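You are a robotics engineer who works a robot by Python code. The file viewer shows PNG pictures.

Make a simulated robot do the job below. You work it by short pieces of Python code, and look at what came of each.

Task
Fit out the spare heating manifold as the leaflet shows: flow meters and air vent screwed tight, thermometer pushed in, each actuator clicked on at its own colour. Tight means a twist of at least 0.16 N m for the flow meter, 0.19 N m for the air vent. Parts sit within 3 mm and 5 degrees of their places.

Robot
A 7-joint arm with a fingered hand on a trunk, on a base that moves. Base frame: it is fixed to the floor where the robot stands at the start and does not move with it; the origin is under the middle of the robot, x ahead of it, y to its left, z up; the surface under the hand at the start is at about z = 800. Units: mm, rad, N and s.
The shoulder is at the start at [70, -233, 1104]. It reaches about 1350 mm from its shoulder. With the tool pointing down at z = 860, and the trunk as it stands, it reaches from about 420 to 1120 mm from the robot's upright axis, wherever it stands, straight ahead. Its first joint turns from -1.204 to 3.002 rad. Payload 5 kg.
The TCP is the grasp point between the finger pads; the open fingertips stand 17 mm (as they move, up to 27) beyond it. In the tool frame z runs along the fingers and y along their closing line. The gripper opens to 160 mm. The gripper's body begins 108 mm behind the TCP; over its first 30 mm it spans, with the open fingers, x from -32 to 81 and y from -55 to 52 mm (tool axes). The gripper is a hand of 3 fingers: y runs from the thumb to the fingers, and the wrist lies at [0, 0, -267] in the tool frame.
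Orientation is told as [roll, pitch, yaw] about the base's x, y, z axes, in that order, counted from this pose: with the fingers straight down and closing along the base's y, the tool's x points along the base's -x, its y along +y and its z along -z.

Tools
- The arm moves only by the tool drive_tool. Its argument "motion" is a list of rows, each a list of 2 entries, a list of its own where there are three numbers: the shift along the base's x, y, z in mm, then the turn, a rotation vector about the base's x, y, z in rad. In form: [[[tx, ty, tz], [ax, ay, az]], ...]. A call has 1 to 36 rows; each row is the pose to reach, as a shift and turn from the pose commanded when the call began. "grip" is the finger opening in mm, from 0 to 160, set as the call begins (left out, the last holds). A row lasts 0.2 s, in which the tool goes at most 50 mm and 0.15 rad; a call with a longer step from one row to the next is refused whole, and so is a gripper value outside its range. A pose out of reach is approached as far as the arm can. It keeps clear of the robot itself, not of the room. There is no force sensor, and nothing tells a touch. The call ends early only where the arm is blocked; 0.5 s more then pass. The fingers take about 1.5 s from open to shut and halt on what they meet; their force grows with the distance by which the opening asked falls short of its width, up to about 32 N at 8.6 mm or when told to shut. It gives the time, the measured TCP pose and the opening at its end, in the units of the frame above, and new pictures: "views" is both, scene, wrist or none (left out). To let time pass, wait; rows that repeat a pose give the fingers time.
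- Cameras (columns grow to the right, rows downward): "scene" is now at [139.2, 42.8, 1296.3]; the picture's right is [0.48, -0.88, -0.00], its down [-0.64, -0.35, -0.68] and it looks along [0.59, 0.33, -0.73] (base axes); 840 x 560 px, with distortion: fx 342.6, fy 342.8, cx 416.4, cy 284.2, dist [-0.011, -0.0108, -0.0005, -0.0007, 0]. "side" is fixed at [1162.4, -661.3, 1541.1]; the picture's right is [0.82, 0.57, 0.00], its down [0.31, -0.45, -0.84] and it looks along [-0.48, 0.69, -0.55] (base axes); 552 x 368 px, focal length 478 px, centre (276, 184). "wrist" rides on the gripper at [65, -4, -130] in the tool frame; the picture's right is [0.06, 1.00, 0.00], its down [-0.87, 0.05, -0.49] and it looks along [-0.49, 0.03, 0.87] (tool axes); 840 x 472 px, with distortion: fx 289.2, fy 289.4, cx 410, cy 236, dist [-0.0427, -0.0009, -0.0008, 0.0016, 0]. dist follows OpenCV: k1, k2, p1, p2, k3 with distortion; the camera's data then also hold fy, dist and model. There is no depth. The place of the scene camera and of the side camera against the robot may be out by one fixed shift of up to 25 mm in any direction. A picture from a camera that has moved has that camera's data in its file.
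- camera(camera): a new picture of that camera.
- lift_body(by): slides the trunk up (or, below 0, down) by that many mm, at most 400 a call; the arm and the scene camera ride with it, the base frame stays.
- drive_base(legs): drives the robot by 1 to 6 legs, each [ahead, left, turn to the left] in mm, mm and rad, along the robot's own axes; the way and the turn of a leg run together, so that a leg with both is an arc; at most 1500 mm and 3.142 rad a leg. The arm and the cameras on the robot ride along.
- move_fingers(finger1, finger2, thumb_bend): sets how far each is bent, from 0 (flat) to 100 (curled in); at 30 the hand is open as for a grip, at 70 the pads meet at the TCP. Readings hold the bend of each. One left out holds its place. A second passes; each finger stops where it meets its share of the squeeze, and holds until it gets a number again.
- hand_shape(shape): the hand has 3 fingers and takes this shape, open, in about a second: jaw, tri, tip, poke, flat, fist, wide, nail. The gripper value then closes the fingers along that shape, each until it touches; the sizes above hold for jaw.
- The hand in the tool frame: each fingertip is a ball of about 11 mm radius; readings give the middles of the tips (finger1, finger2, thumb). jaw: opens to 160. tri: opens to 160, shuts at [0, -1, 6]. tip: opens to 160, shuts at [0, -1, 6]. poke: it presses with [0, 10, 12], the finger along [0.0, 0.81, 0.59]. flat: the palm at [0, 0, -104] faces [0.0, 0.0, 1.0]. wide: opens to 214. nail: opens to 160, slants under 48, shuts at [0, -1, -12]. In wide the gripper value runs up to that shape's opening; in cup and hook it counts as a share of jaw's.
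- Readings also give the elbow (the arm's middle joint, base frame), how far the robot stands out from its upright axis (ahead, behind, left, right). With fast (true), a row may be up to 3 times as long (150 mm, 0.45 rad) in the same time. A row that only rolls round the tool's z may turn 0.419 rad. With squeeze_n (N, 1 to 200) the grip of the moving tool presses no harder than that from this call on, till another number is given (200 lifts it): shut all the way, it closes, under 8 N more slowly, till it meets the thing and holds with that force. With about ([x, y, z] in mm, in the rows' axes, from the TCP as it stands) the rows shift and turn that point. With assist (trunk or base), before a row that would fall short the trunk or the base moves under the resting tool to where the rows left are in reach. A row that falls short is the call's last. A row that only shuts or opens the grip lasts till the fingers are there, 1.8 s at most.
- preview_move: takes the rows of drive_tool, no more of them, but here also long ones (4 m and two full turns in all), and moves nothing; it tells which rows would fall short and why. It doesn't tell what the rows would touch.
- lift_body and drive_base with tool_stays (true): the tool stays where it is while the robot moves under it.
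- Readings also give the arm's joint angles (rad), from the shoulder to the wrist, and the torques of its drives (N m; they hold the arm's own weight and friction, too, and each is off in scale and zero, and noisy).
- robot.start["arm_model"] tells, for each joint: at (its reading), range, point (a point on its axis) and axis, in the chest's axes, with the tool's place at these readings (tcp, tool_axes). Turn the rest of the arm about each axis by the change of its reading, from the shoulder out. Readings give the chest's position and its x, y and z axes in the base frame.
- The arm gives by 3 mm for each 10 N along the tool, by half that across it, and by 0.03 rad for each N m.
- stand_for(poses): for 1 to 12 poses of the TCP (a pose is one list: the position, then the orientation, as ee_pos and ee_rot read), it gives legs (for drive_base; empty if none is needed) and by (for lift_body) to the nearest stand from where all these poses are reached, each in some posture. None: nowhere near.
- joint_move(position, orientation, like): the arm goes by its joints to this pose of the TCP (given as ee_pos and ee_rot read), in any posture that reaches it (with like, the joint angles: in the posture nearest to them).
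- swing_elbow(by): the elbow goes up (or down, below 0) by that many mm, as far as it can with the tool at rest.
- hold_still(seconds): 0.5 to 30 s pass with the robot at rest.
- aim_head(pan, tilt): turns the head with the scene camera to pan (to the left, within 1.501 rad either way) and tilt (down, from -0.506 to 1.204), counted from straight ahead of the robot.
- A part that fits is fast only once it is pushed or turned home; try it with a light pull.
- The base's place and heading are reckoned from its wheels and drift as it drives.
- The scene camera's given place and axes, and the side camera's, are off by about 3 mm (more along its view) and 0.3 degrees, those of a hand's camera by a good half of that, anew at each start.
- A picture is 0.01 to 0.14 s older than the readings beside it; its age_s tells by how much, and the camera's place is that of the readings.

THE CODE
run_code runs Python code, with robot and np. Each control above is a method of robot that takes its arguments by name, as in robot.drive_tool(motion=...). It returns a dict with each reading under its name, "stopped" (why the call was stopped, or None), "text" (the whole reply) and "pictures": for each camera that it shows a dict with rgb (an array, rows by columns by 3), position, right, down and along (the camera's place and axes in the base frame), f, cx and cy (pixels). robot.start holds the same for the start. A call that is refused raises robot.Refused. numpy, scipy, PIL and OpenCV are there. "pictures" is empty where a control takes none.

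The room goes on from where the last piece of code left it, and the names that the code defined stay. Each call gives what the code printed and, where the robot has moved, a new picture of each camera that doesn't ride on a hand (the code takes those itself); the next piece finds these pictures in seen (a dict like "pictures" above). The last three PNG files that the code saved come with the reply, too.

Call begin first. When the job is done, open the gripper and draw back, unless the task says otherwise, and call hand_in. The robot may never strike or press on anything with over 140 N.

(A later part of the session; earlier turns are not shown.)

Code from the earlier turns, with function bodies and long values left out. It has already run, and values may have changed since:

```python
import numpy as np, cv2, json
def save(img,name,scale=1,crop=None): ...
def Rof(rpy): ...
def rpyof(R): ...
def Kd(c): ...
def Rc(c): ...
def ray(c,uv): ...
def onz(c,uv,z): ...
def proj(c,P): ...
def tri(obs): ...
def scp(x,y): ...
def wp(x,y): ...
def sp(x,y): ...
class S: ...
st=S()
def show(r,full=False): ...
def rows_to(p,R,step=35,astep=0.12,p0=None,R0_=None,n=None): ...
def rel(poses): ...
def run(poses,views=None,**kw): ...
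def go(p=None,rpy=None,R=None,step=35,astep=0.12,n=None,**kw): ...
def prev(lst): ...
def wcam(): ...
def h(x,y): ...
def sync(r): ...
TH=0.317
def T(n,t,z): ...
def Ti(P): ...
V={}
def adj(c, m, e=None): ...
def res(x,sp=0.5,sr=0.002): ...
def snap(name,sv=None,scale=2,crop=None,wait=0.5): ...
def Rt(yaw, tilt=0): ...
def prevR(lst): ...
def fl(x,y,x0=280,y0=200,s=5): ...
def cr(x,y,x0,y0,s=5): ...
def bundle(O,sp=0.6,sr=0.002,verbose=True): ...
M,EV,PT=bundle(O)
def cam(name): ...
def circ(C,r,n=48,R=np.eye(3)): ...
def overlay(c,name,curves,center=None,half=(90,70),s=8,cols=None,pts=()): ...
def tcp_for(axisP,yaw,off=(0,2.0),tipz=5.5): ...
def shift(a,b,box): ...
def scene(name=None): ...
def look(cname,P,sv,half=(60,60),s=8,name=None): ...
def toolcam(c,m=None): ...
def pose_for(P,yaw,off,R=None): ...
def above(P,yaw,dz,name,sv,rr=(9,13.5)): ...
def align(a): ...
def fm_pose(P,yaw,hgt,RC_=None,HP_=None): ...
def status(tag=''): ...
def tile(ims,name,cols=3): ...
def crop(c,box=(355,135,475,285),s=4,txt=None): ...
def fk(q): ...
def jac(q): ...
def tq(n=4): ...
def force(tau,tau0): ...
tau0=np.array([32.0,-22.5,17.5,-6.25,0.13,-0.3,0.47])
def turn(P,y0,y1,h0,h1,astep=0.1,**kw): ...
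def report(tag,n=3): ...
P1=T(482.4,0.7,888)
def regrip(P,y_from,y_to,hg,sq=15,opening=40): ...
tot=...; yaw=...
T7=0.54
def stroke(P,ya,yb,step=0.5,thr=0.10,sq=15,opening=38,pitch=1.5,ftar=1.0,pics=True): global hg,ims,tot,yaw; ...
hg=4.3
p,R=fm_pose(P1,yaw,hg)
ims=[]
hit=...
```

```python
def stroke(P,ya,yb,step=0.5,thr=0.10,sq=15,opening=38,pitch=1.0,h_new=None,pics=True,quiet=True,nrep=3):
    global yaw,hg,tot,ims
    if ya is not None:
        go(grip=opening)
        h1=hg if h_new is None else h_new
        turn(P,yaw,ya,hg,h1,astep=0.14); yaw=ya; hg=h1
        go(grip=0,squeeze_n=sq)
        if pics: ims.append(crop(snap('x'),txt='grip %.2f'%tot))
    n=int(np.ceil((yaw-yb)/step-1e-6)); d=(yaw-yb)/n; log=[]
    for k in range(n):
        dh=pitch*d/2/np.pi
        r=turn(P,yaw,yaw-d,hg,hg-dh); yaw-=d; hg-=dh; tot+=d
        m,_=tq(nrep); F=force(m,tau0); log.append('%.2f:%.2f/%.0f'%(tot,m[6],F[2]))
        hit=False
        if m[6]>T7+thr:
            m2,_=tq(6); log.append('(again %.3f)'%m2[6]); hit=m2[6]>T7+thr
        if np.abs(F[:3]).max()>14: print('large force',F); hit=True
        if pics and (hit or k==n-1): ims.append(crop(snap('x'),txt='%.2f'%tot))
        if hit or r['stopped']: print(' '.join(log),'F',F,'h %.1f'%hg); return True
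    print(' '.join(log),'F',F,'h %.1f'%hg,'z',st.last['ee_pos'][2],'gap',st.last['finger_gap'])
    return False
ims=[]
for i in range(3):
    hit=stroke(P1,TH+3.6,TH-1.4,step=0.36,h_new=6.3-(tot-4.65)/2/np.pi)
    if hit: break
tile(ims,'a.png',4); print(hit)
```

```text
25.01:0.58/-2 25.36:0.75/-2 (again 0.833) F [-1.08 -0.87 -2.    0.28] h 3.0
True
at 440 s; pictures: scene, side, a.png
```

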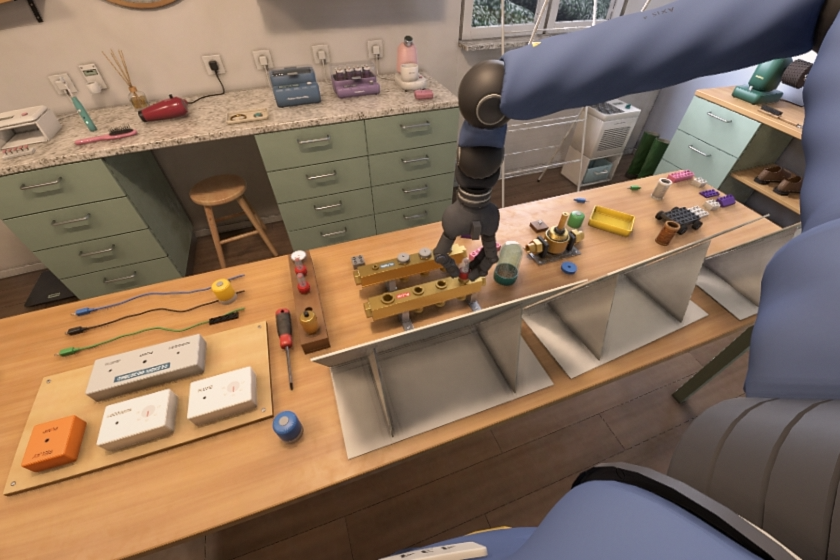

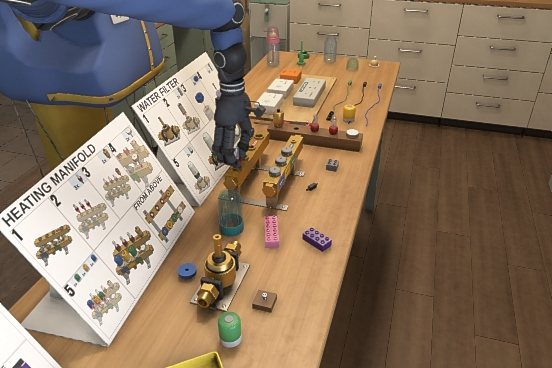

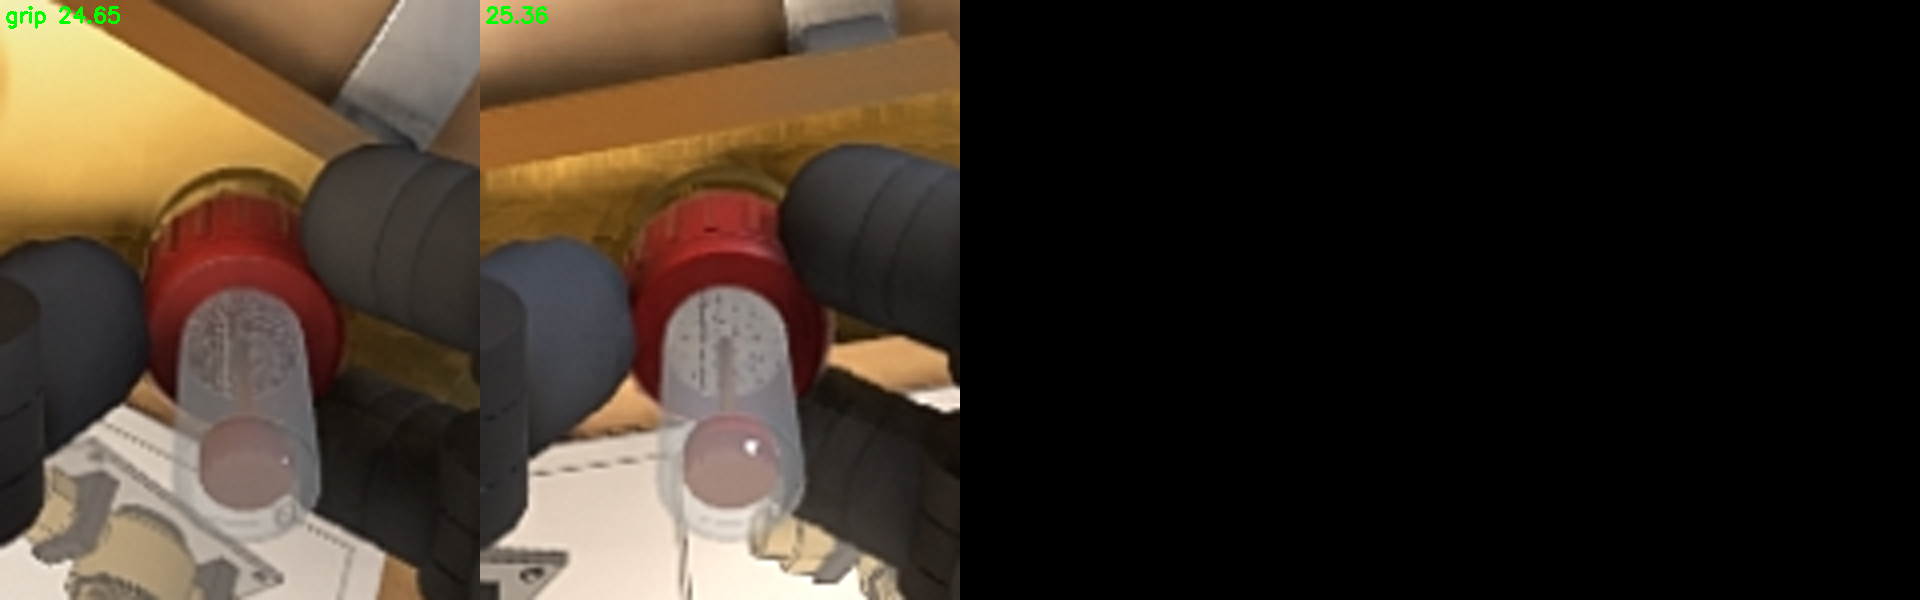

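```python
m,s_=tq(12); print('held',m,s_[6])
go(grip=40); m0_,s_=tq(12); print('free',m0_,s_[6],'twist',m[6]-m0_[6])
ims=[crop(snap('x'))]
r=go(st.p+[0,0,75],step=15,grip=50)
r=go(T(560,2,975),rpy=[0,0,TH+np.pi-0.01],grip=120)
r=go(T(545,20,950),R=Rt(TH+np.pi-0.01,0.35)); show(r)
c=snap('p1side','a.png')
u=proj(cam('p1side'),P1+[0,0,15])[0].astype(int); print(u)
save(c['rgb'][u[1]-70:u[1]+70,u[0]-90:u[0]+90][::-1,::-1].copy(),'b.png',8)
```

```text
held [ 33.53 -22.05  19.37  -6.12   0.64  -0.53   0.79] 0.055746200667748554
free [ 31.68 -21.87  17.8   -5.42   0.22  -0.25   0.53] 0.055901699437494755 twist 0.26916666666666655
t 457.6 pos [512.3, 188.3, 951.8] rot [-0.005, -0.35, -2.833] gap 116.5 stopped None
   q [2.089, 0.681, -2.281, 1.796, -1.332, 0.6, -2.18] tq [41.11, -16.93, 17.06, -7.37, -0.57, 0.27, 0.52]
[434 232]
at 458 s; pictures: scene, side, a.png, b.png
```

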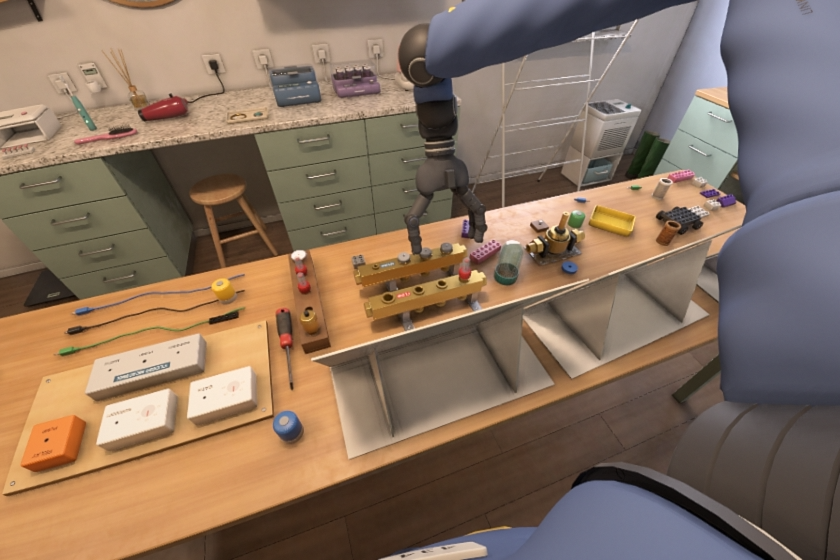

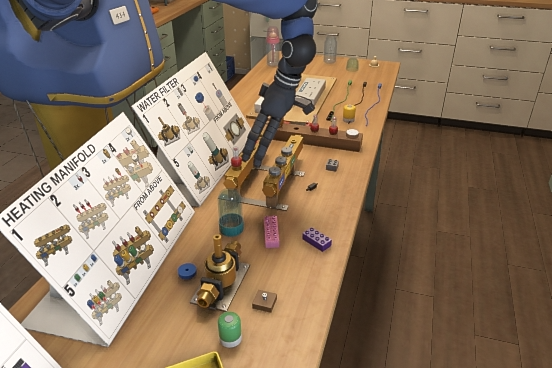

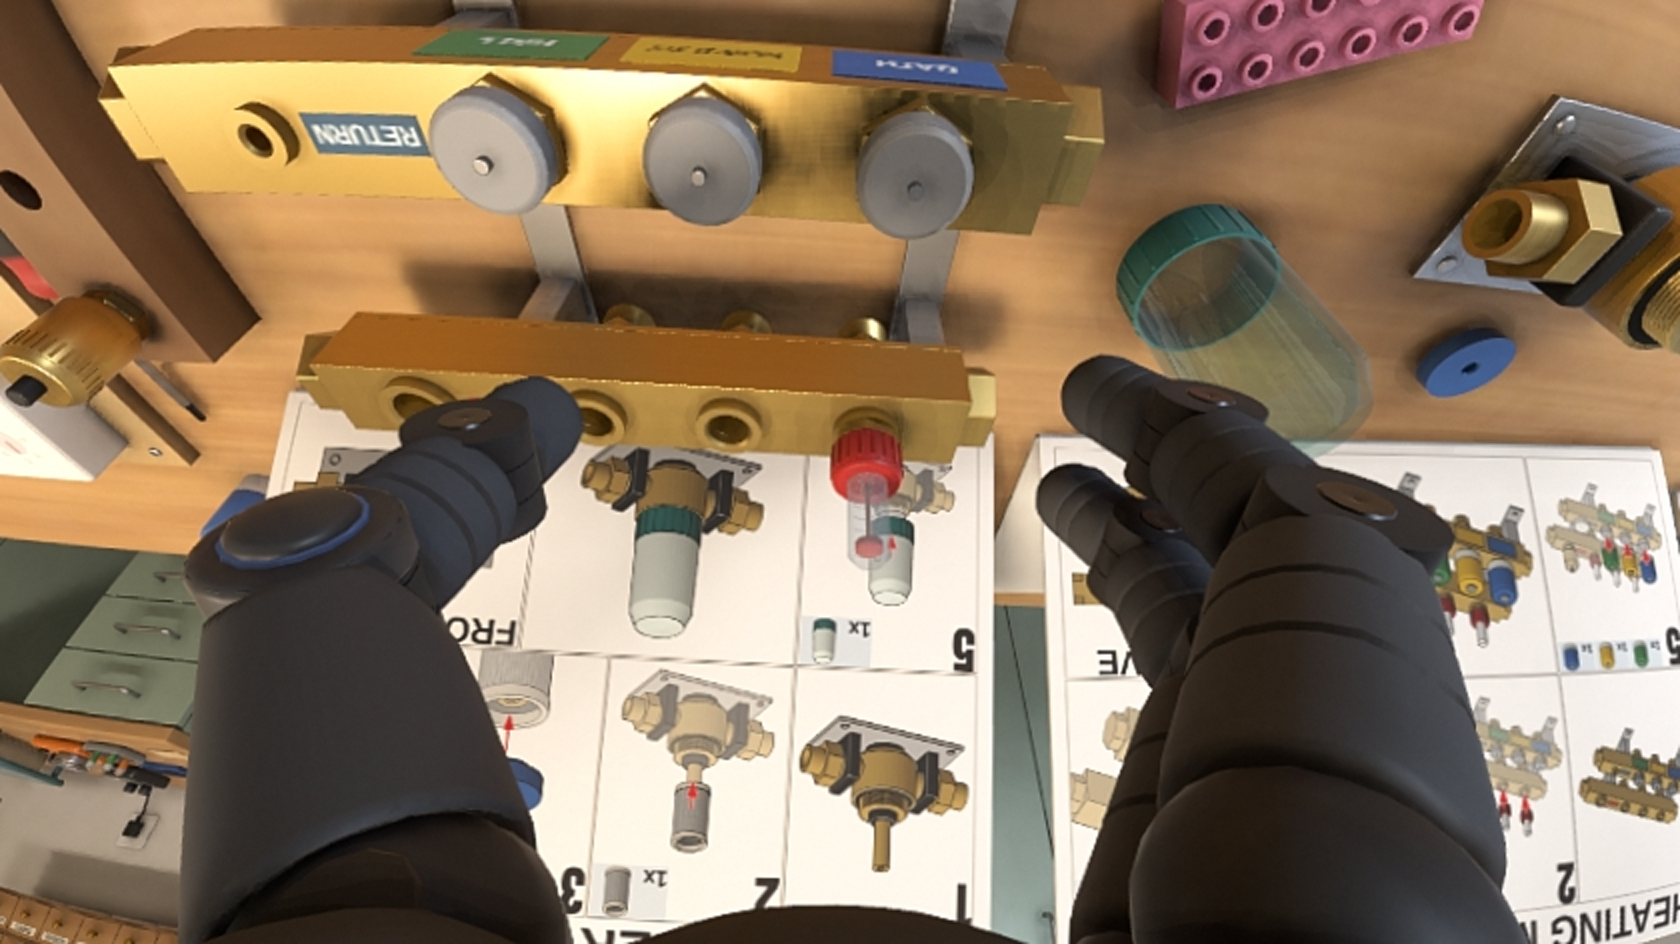

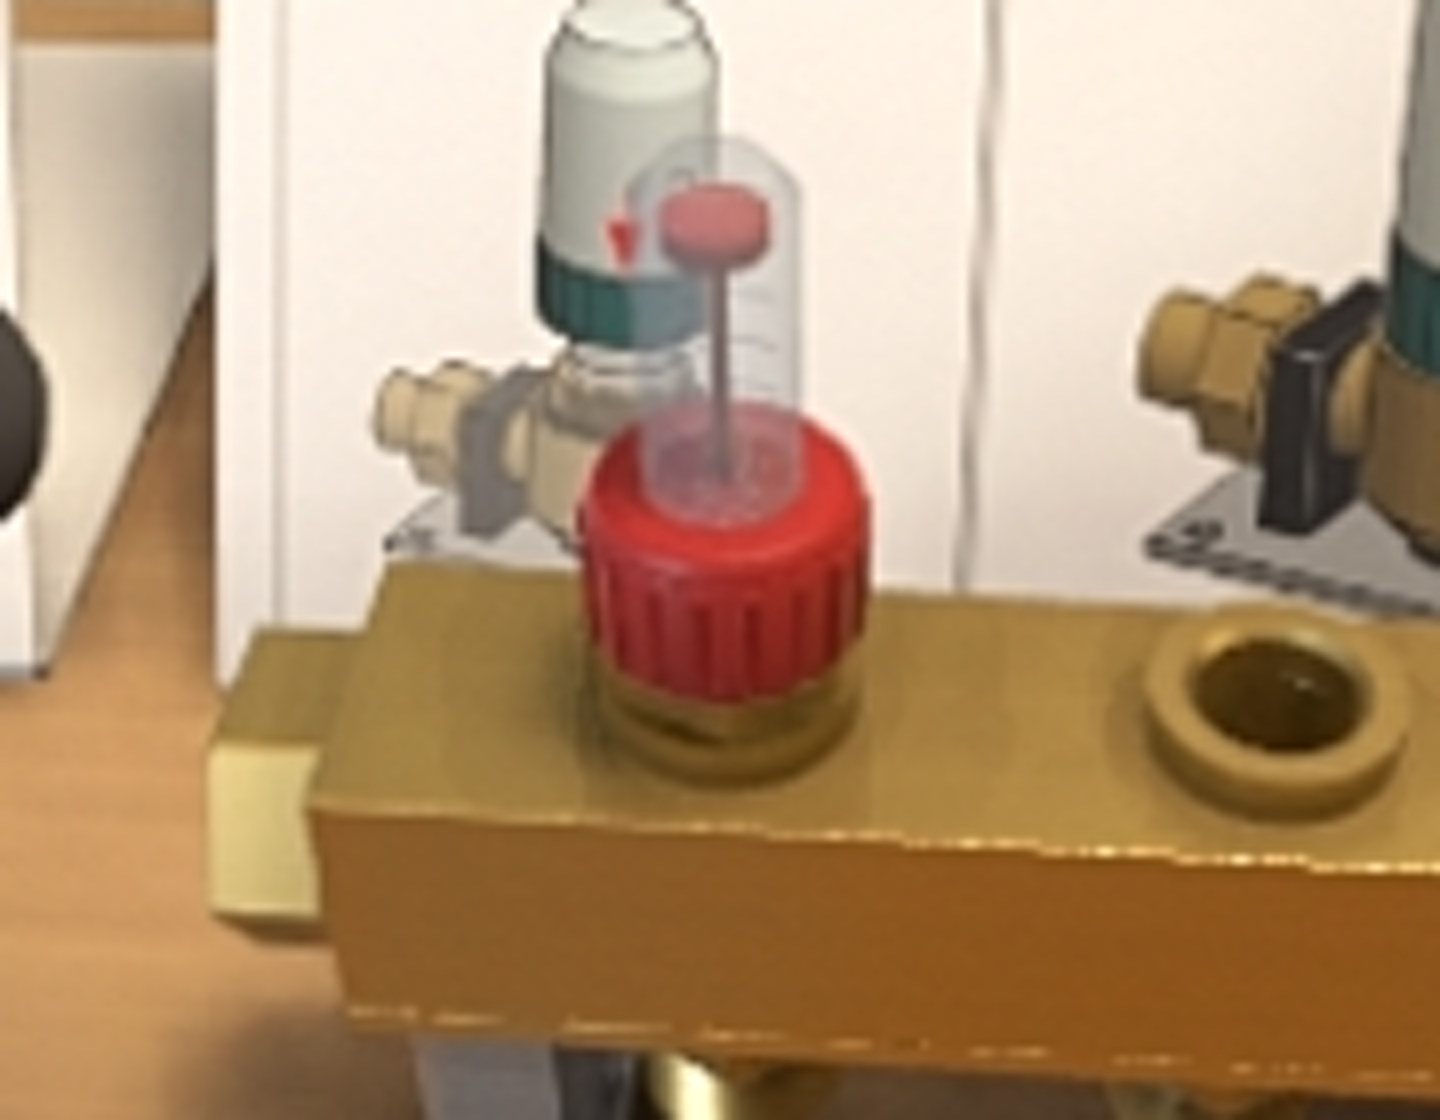

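```python
c=cam('p1side')
def zon(c,uv,P):
    o,v=ray(c,uv); d=np.array(P[:2])-o[:2]; s=d@v[:2]/(v[:2]@v[:2]); return o+v*s
def flp(x,y): return (u[0]+89-((x+.5)/8-.5),u[1]+69-((y+.5)/8-.5))
print('collar top',Ti(zon(c,flp(724,477),P1)),'p2 rim',Ti(zon(c,flp(1280,688),PT['p2'])),'tube top',Ti(zon(c,flp(714,165),P1)))
r=go(T(570,20,1010),rpy=[0,0,TH+np.pi-0.01]); r=go(T(590,200,1010),rpy=[0,0,TH+1.5],grip=50); 
RC=np.eye(3); HP=np.array([1.4,3.4,20.])
R2=T(612.2,350.2,840.5)
p,R=fm_pose(R2,TH,110); r=go(p,R=R)
def fm_overlay(name,sv):
    c=toolcam(V[name]); x,y=HP[:2]
    return overlay(c,sv,[circ([x,y,-3.5],7.5),circ([x,y,-1.5],13.5),circ([x,y,13],13.5),circ([x,y,-31],5)],half=(80,70),s=6)
p,R=fm_pose(R2,TH,20); r=go(p,R=R,step=20,grip=44); p,R=fm_pose(R2,TH,0); r=go(p,R=R,step=5); snap('g'); status()
fm_overlay('g','a.png')
```

```text
collar top [482.18   2.38 911.84] p2 rim [483.62  57.28 889.6 ] tube top [482.18   2.41 945.84]
 err [0.07 0.3  2.2 ] rot err [-1.  4.  0.] z 862.7 gap 44.0 tq [47.76, -8.17, 18.74, -6.13, 0.24, -0.22, 0.53]
a.png origin 334 152 scale 6
at 469 s; pictures: scene, side, a.png
```

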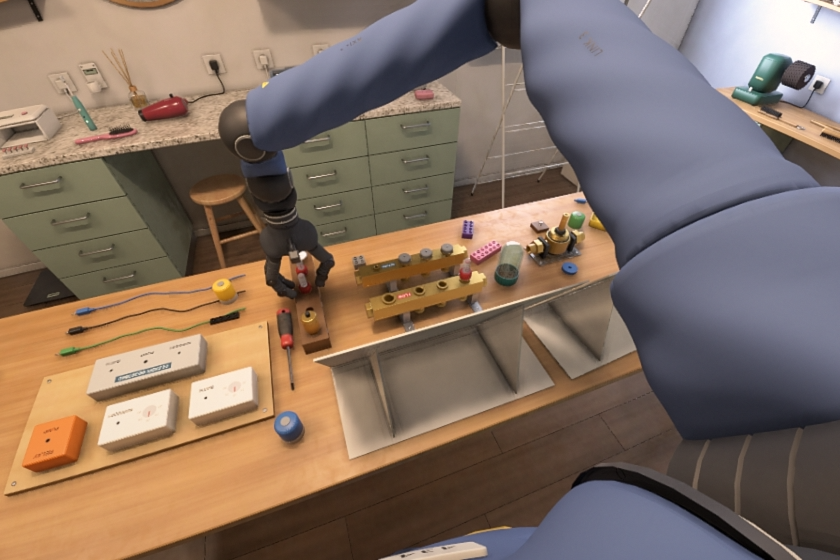

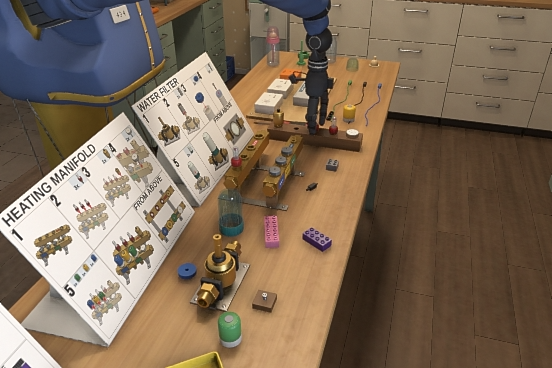

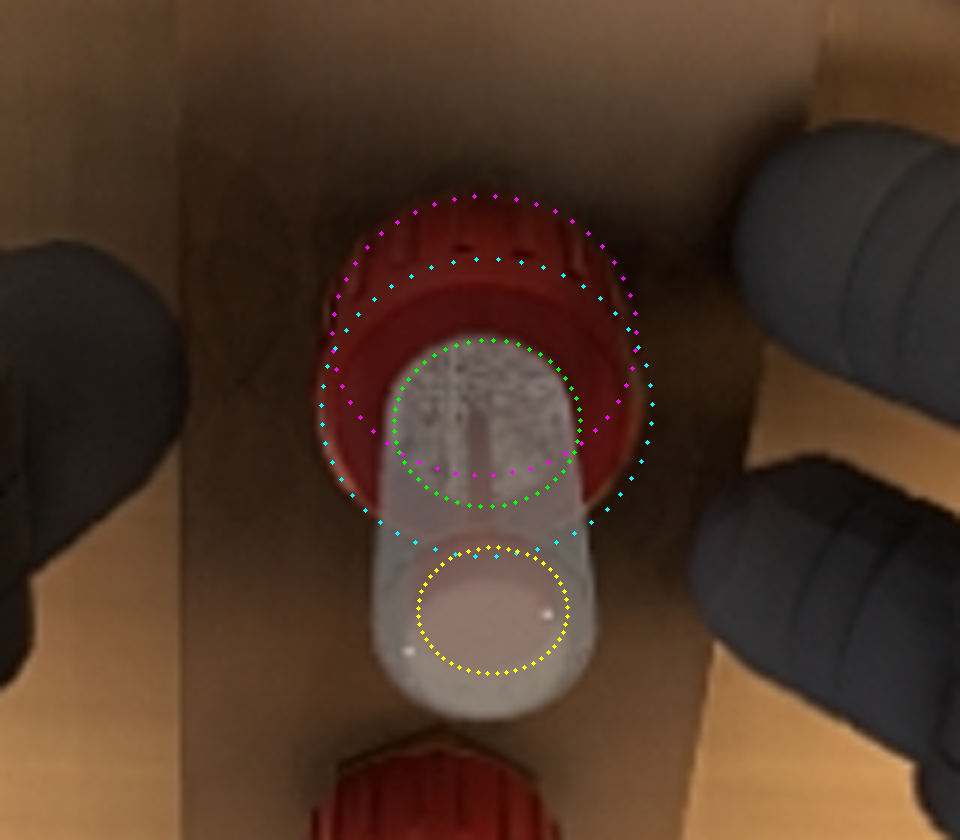

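```python
go(grip=0,squeeze_n=15); status()
go(st.p+[0,0,12],step=3); go(st.p+[0,0,50],step=8); snap('g6'); status()
fm_overlay('g6','a.png')
go(st.p+[0,0,80],step=20)
P2=T(482.9,55.6,888)
p,R=fm_pose(P2,TH+2.1,112); go(p,R=R)
def port_view(P,yaw,hgt,sv,rr=(8.4,9.4,13.3),name='pv'):
    p,R=fm_pose(P,yaw,hgt); go(p,R=R,step=15); c=snap(name); status()
    Pt=R.T@(P-p)
    overlay(toolcam(c),sv,[circ(Pt,q,R=R.T) for q in rr],half=(60,45),s=8); return Pt
port_view(P2,TH+2.1,60,'b.png')
port_view(P2,TH+0.75,60,'c.png')
```

```text
err [0.11 0.4  2.1 ] rot err [ 1.  4. -0.] z 862.6 gap 19.5 tq [48.9, -6.94, 18.85, -6.69, 0.09, -0.34, 0.53]
 err [ 0.61 -0.3   1.1 ] rot err [ 1.  4. -0.] z 923.6 gap 17.7 tq [47.67, -6.72, 18.83, -7.69, 0.28, -0.26, 0.49]
a.png origin 334 152 scale 6
 err [ 1.08  0.77 -0.4 ] rot err [-2.  2. -3.] z 967.6 gap 17.7 tq [33.63, -21.25, 17.82, -6.88, 0.13, -0.28, 0.63]
b.png origin 353 126 scale 8
 err [ 0.56 -0.02  0.5 ] rot err [ 1. -2.  2.] z 968.5 gap 17.7 tq [33.03, -20.83, 17.47, -6.52, 0.23, -0.23, 0.49]
c.png origin 353 126 scale 8
at 484 s; pictures: scene, side, a.png, b.png, c.png
```

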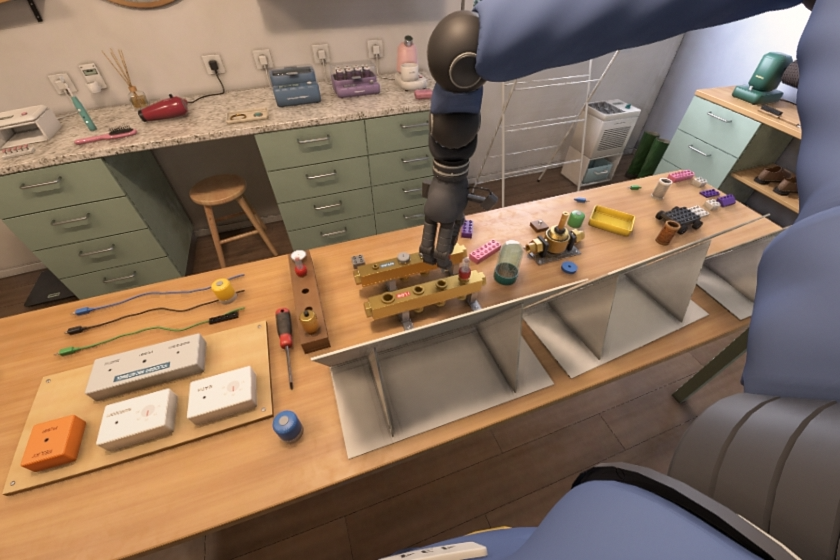

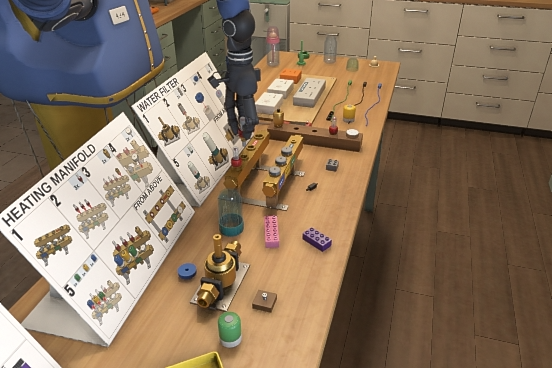

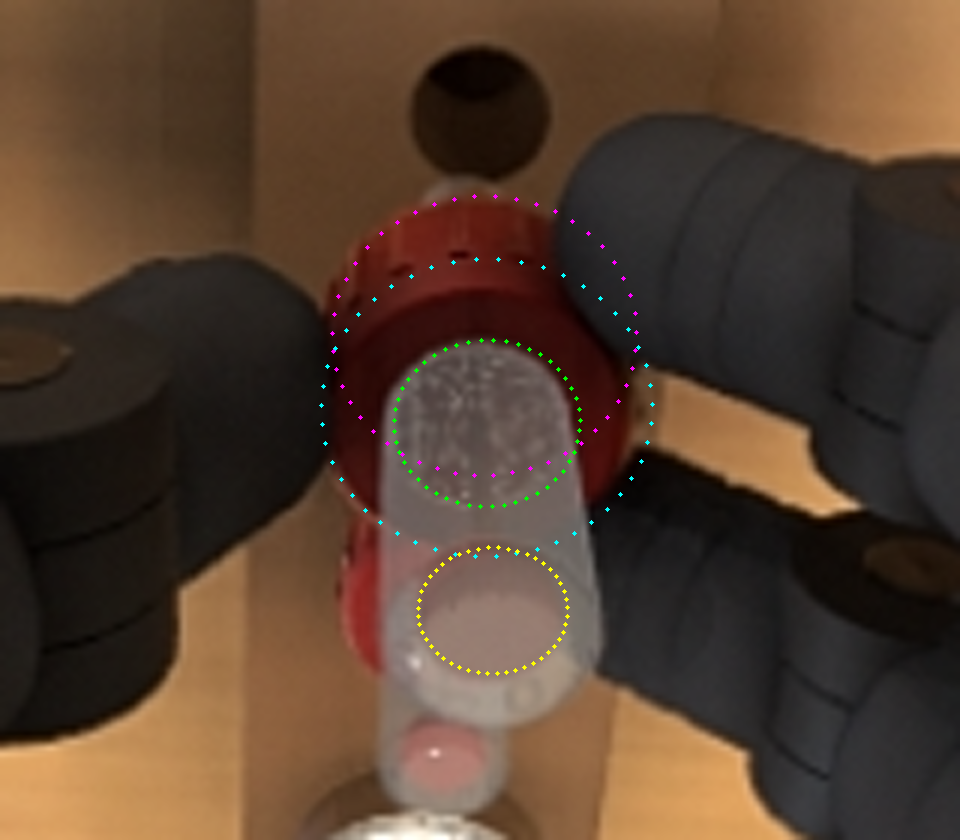

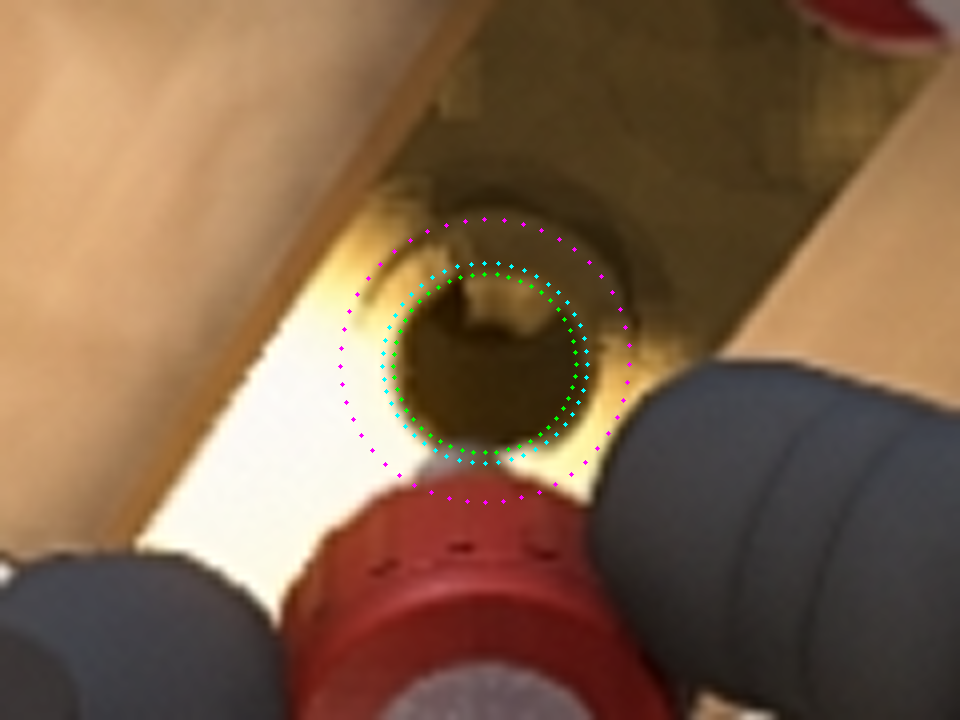

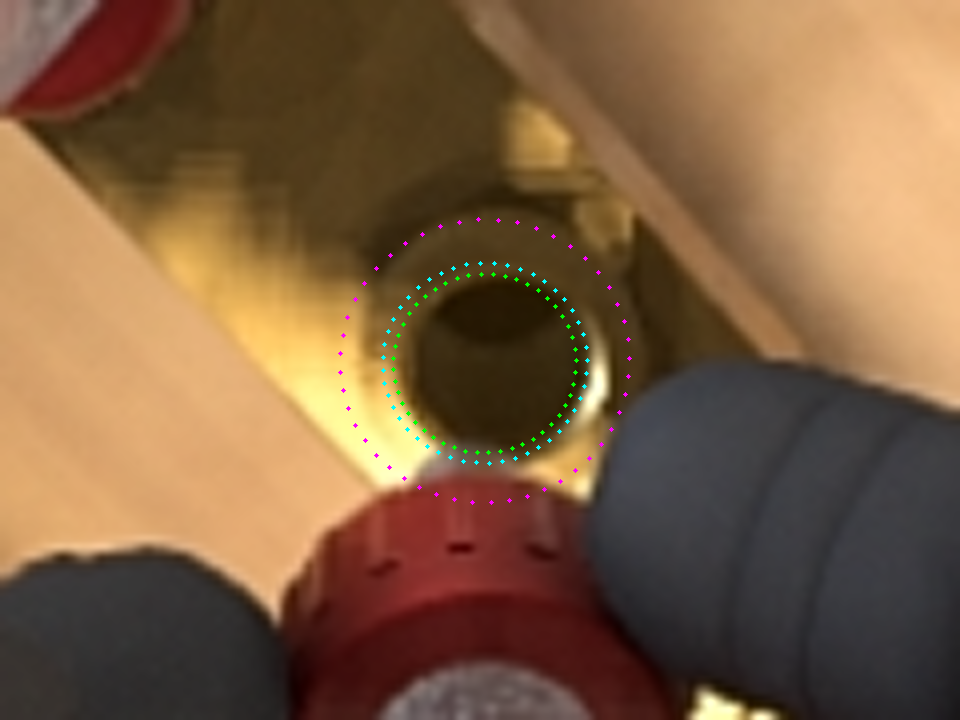

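```python
P2=T(482.2,55.7,888); RC=align([0,-0.027,1]); HP=np.array([1.3,2.3,20.])
yaw=TH+2.1
def insert(P,hs,fmax=5.0):
    global tau0,hg
    ims=[]
    for i,hh in enumerate(hs):
        p,R=fm_pose(P,yaw,hh); go(p,R=R,step=4 if hh<30 else 15); hg=hh
        m,_=tq(4)
        if i<=1: tau0=m if i==0 else (m+tau0)/2
        F=force(m,tau0); print('h',hh,'z err %.1f'%(st.last['ee_pos'][2]-st.p[2]),'F',F); ims.append(crop(snap('x'),txt=hh))
        if F[2]>fmax or np.abs(F[:2]).max()>8: break
    return ims
p,R=fm_pose(P2,yaw,60); go(p,R=R)
ims=insert(P2,(32,24,16,11,8,6,4.5))
tile(ims,'a.png',4)
```

```text
h 32 z err 0.8 F [-0. -0. -0. -0.]
h 24 z err 0.5 F [-0.05  0.05 -0.11 -0.02]
h 16 z err 0.1 F [-0.03 -0.16  0.14 -0.03]
h 11 z err -0.9 F [ 0.27 -0.27 -0.27  0.  ]
h 8 z err 1.4 F [ 0.54 -2.34 -0.19  0.06]
h 6 z err 1.3 F [ 0.84 -3.67  4.    0.01]
h 4.5 z err 2.6 F [ 0.69 -3.59  5.99  0.01]
at 510 s; pictures: scene, side, a.png
```

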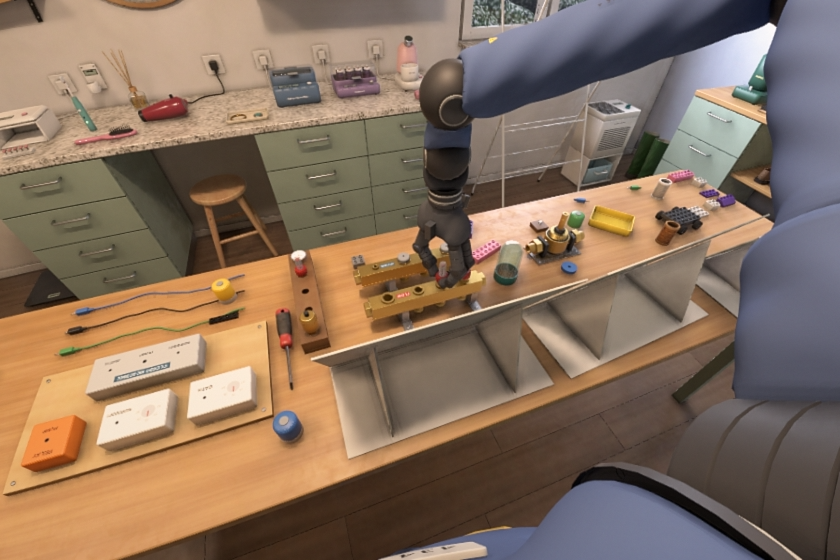

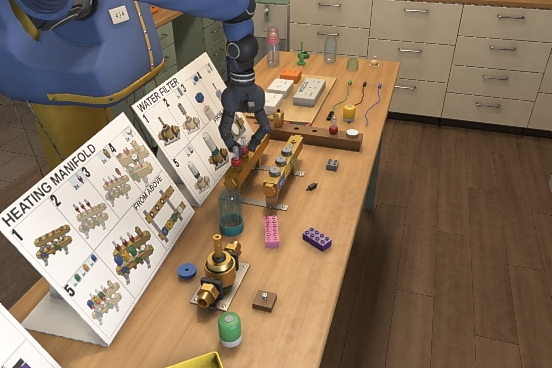

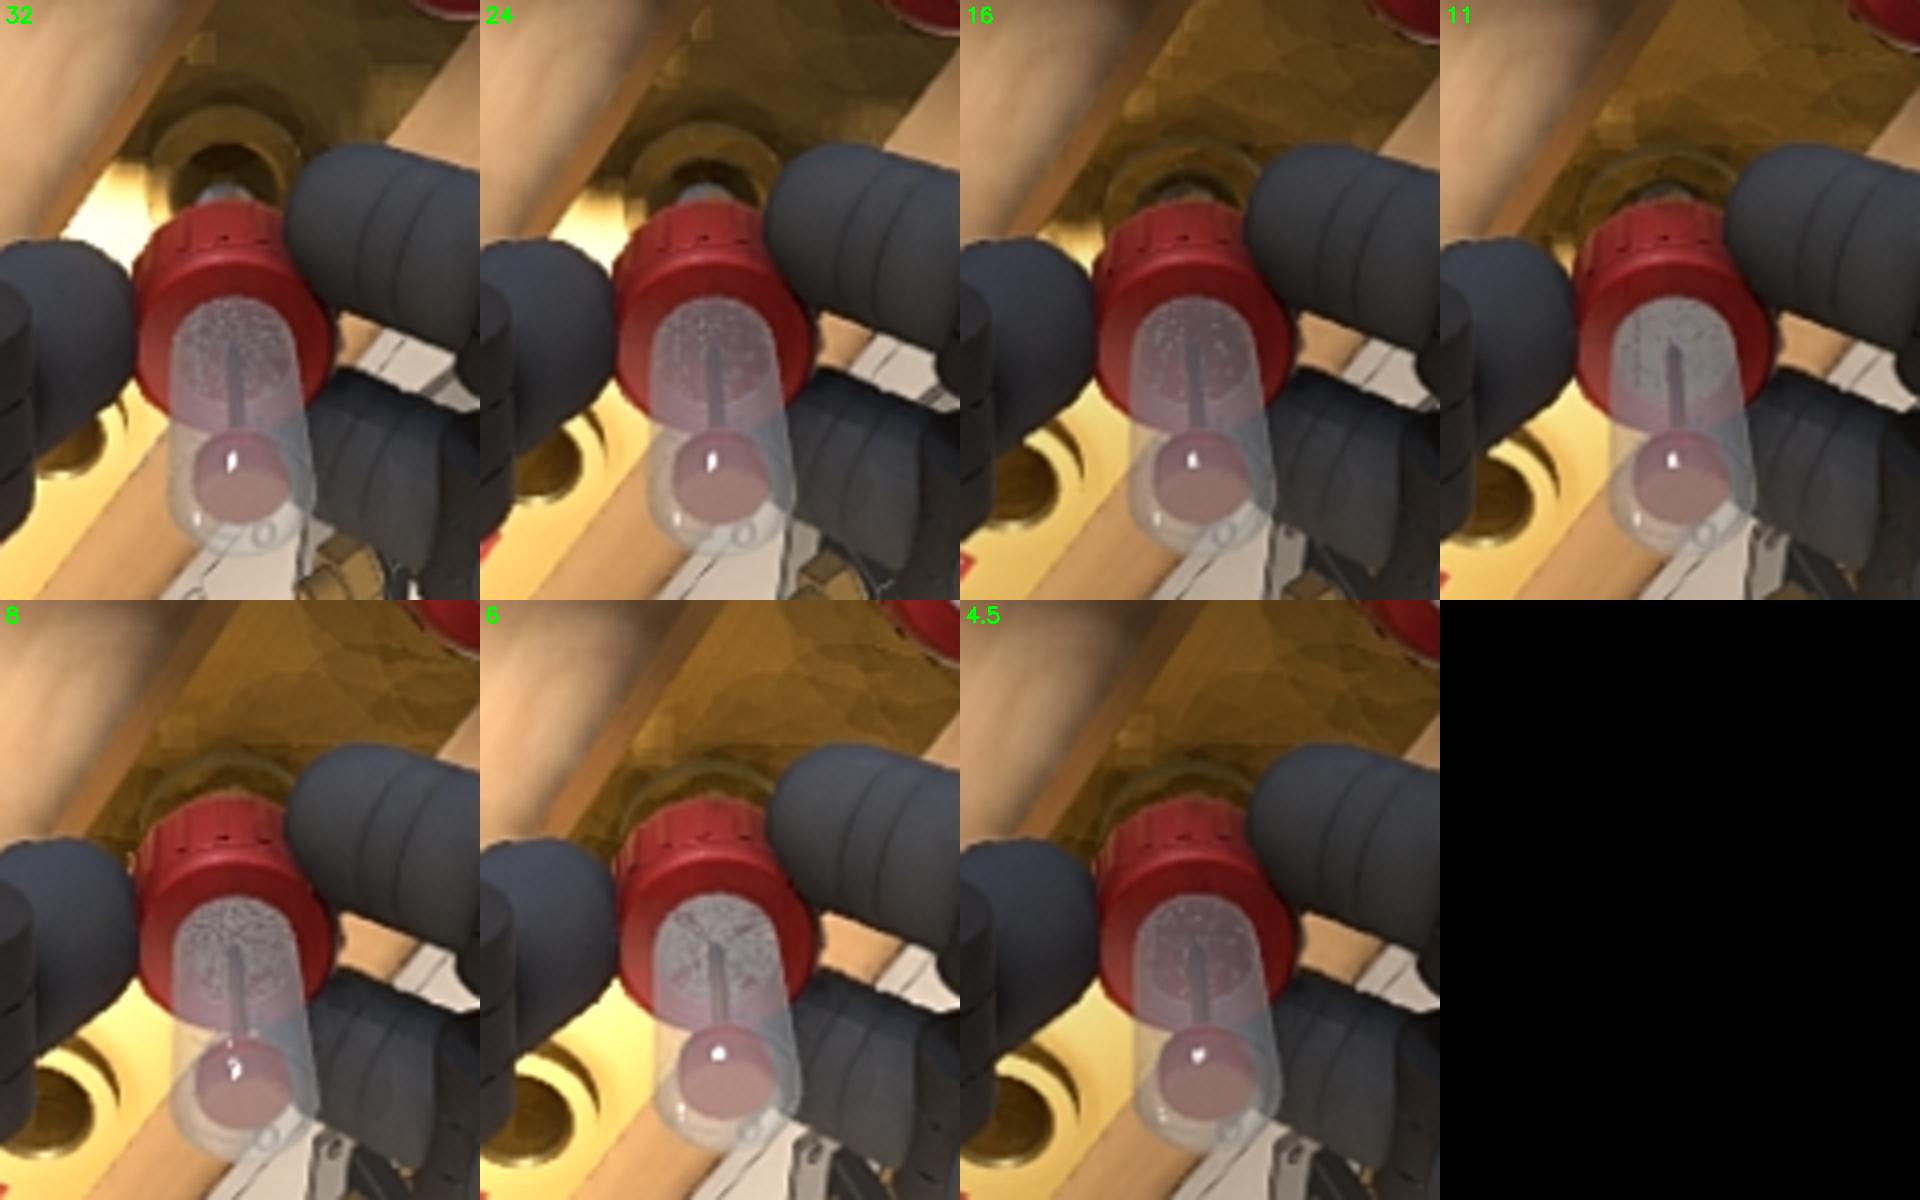

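```python
P2=T(482.3,55.2,888); tot=0; ims=[]
hit=stroke(P2,None,TH+0.72,step=0.35)
save(V['x']['rgb'],'b.png',2)
for hh in (6.5,8,9.3):
    p,R=fm_pose(P2,yaw,hh); go(p,R=R); report('pull %.1f'%hh)
hg=6.8; p,R=fm_pose(P2,yaw,hg); go(p,R=R); report('neutral')
```

```text
0.35:0.57/7 0.69:0.49/7 1.04:0.52/6 1.38:0.54/7 F [-2.6  -0.18  6.53  0.02] h 4.3 z 914.4 gap 17.9
pull 6.5 z 914.7 err [-0.12  0.81  0.27] rot [5. 1. 1.] gap 17.9 F [-1.15  1.4   2.75  0.03] t7 0.55 q7 0.531
pull 8.0 z 914.8 err [-0.66  0.78 -1.13] rot [5. 1. 1.] gap 17.8 F [-0.07  2.03 -2.81  0.01] t7 0.53 q7 0.532
pull 9.3 z 915.0 err [-0.66  0.78 -2.23] rot [5. 1. 1.] gap 17.6 F [ 0.27  2.83 -5.74  0.02] t7 0.54 q7 0.532
neutral z 914.6 err [-0.63  0.87 -0.13] rot [5. 1. 1.] gap 17.4 F [-0.51  2.54  0.91 -0.01] t7 0.52 q7 0.531
at 528 s; pictures: scene, side, b.png
```

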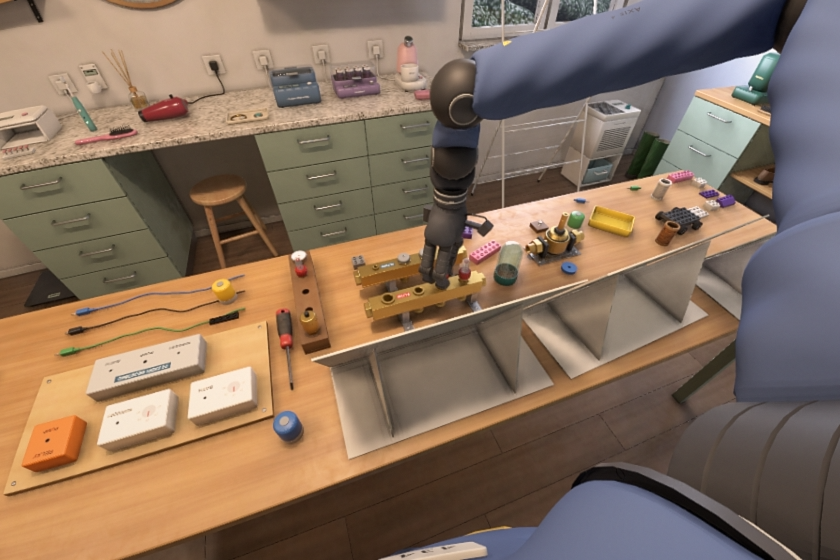

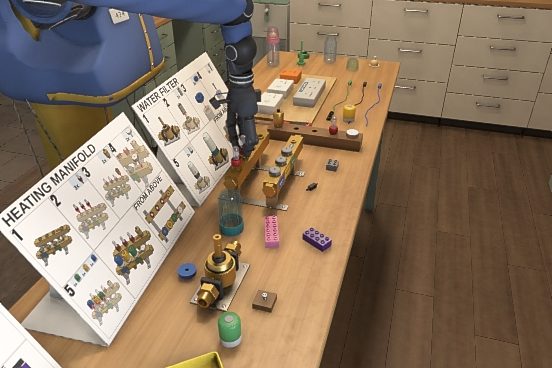

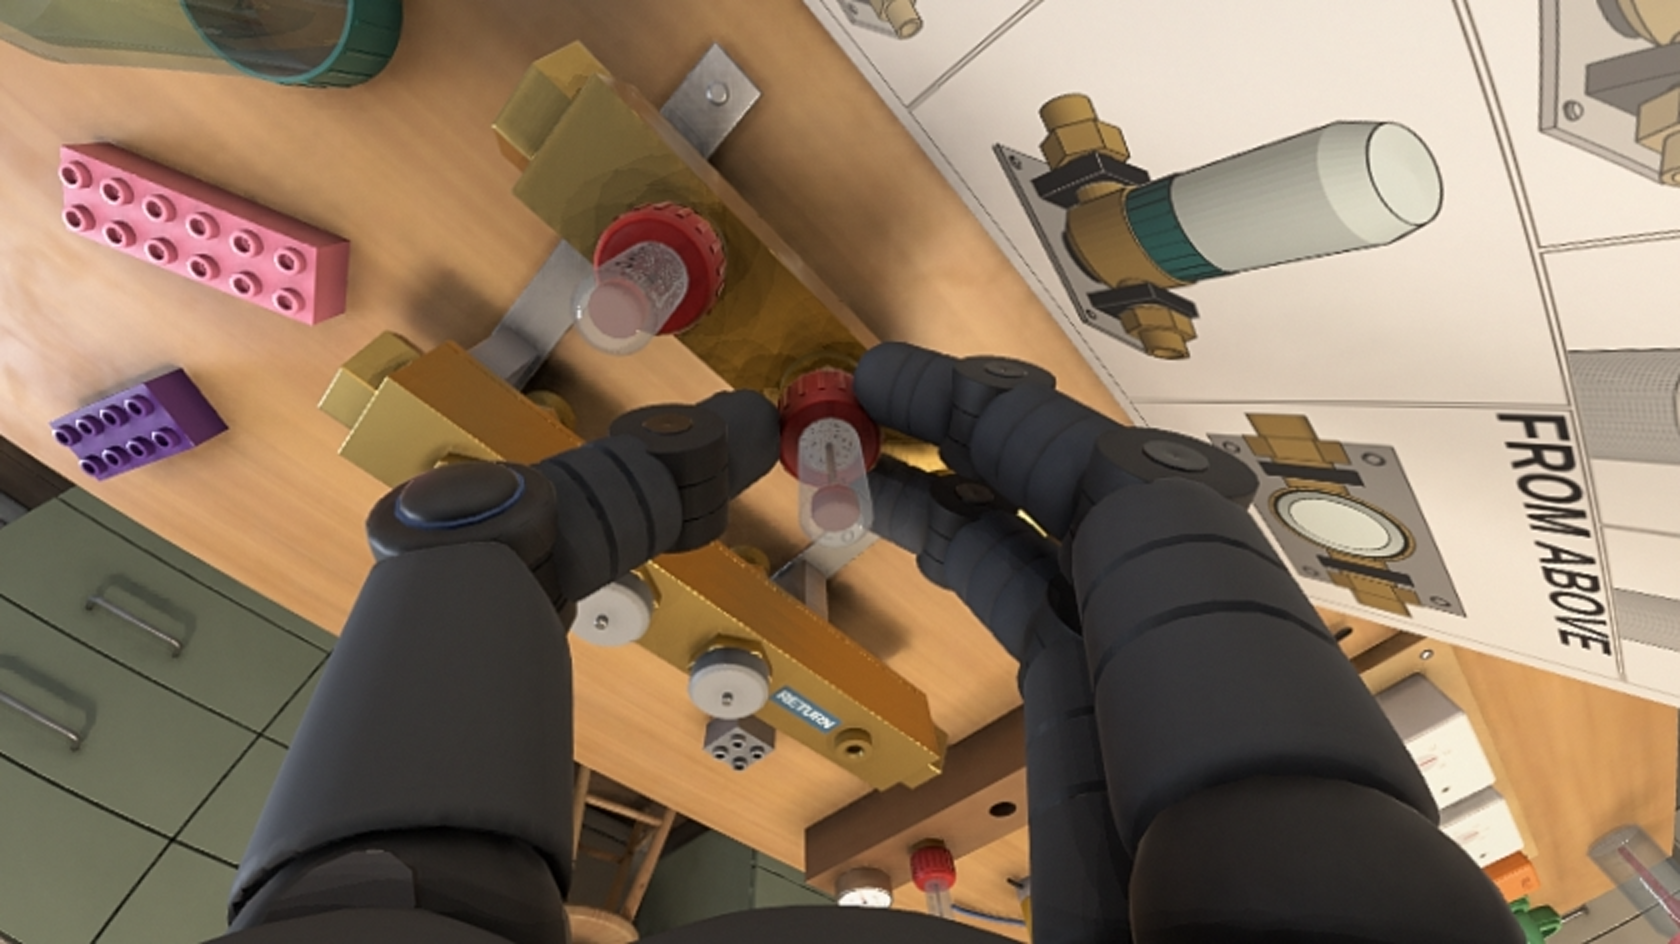

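```python
RC=np.eye(3); HP=np.array([1.4,3.2,20.]); P2=T(482.2,55.5,888); ims=[]
def run_down(P,h0,ya,yb,maxn=25,fine=22.5,pitch=1.0,**kw):
    for i in range(maxn):
        hit=stroke(P,ya,yb,step=0.7 if tot+abs(ya-yb)<fine else 0.2,h_new=h0-pitch*tot/2/np.pi,pitch=pitch,pics=(i%4==0 or tot>fine),**kw)
        if hit: return True
    return False
hit=run_down(P2,6.7,TH+2.1,TH+0.72,maxn=9); print(hit); tile(ims,'a.png',4)
```

```text
2.07:0.47/1 2.76:0.54/-2 F [-0.77  2.3  -1.99  0.02] h 6.3 z 914.2 gap 15.9
3.45:0.57/1 4.14:0.52/-1 F [ 2.91  1.46 -1.29 -0.01] h 6.0 z 915.2 gap 15.6
4.83:0.58/-1 5.52:0.56/-2 F [ 2.87  1.87 -1.9   0.04] h 5.8 z 913.9 gap 16.5
6.21:0.52/-0 6.90:0.53/3 F [-0.2   2.59  2.69  0.01] h 5.6 z 913.3 gap 18.8
7.59:0.57/-2 8.28:0.56/-3 F [ 0.93  2.25 -2.6   0.04] h 5.4 z 912.3 gap 16.9
8.97:0.57/-1 9.66:0.52/-2 F [ 0.42  2.68 -1.84 -0.01] h 5.2 z 913.5 gap 16.0
10.35:0.57/-1 11.04:0.52/1 F [ 0.33  3.18  1.21 -0.  ] h 4.9 z 913.5 gap 16.2
11.73:0.52/-1 12.42:0.54/-1 F [-0.28  2.95 -1.28  0.02] h 4.7 z 912.4 gap 17.7
13.11:0.58/1 13.80:0.56/1 F [0.35 3.26 0.97 0.04] h 4.5 z 911.6 gap 15.8
False
at 636 s; pictures: scene, side, a.png
```

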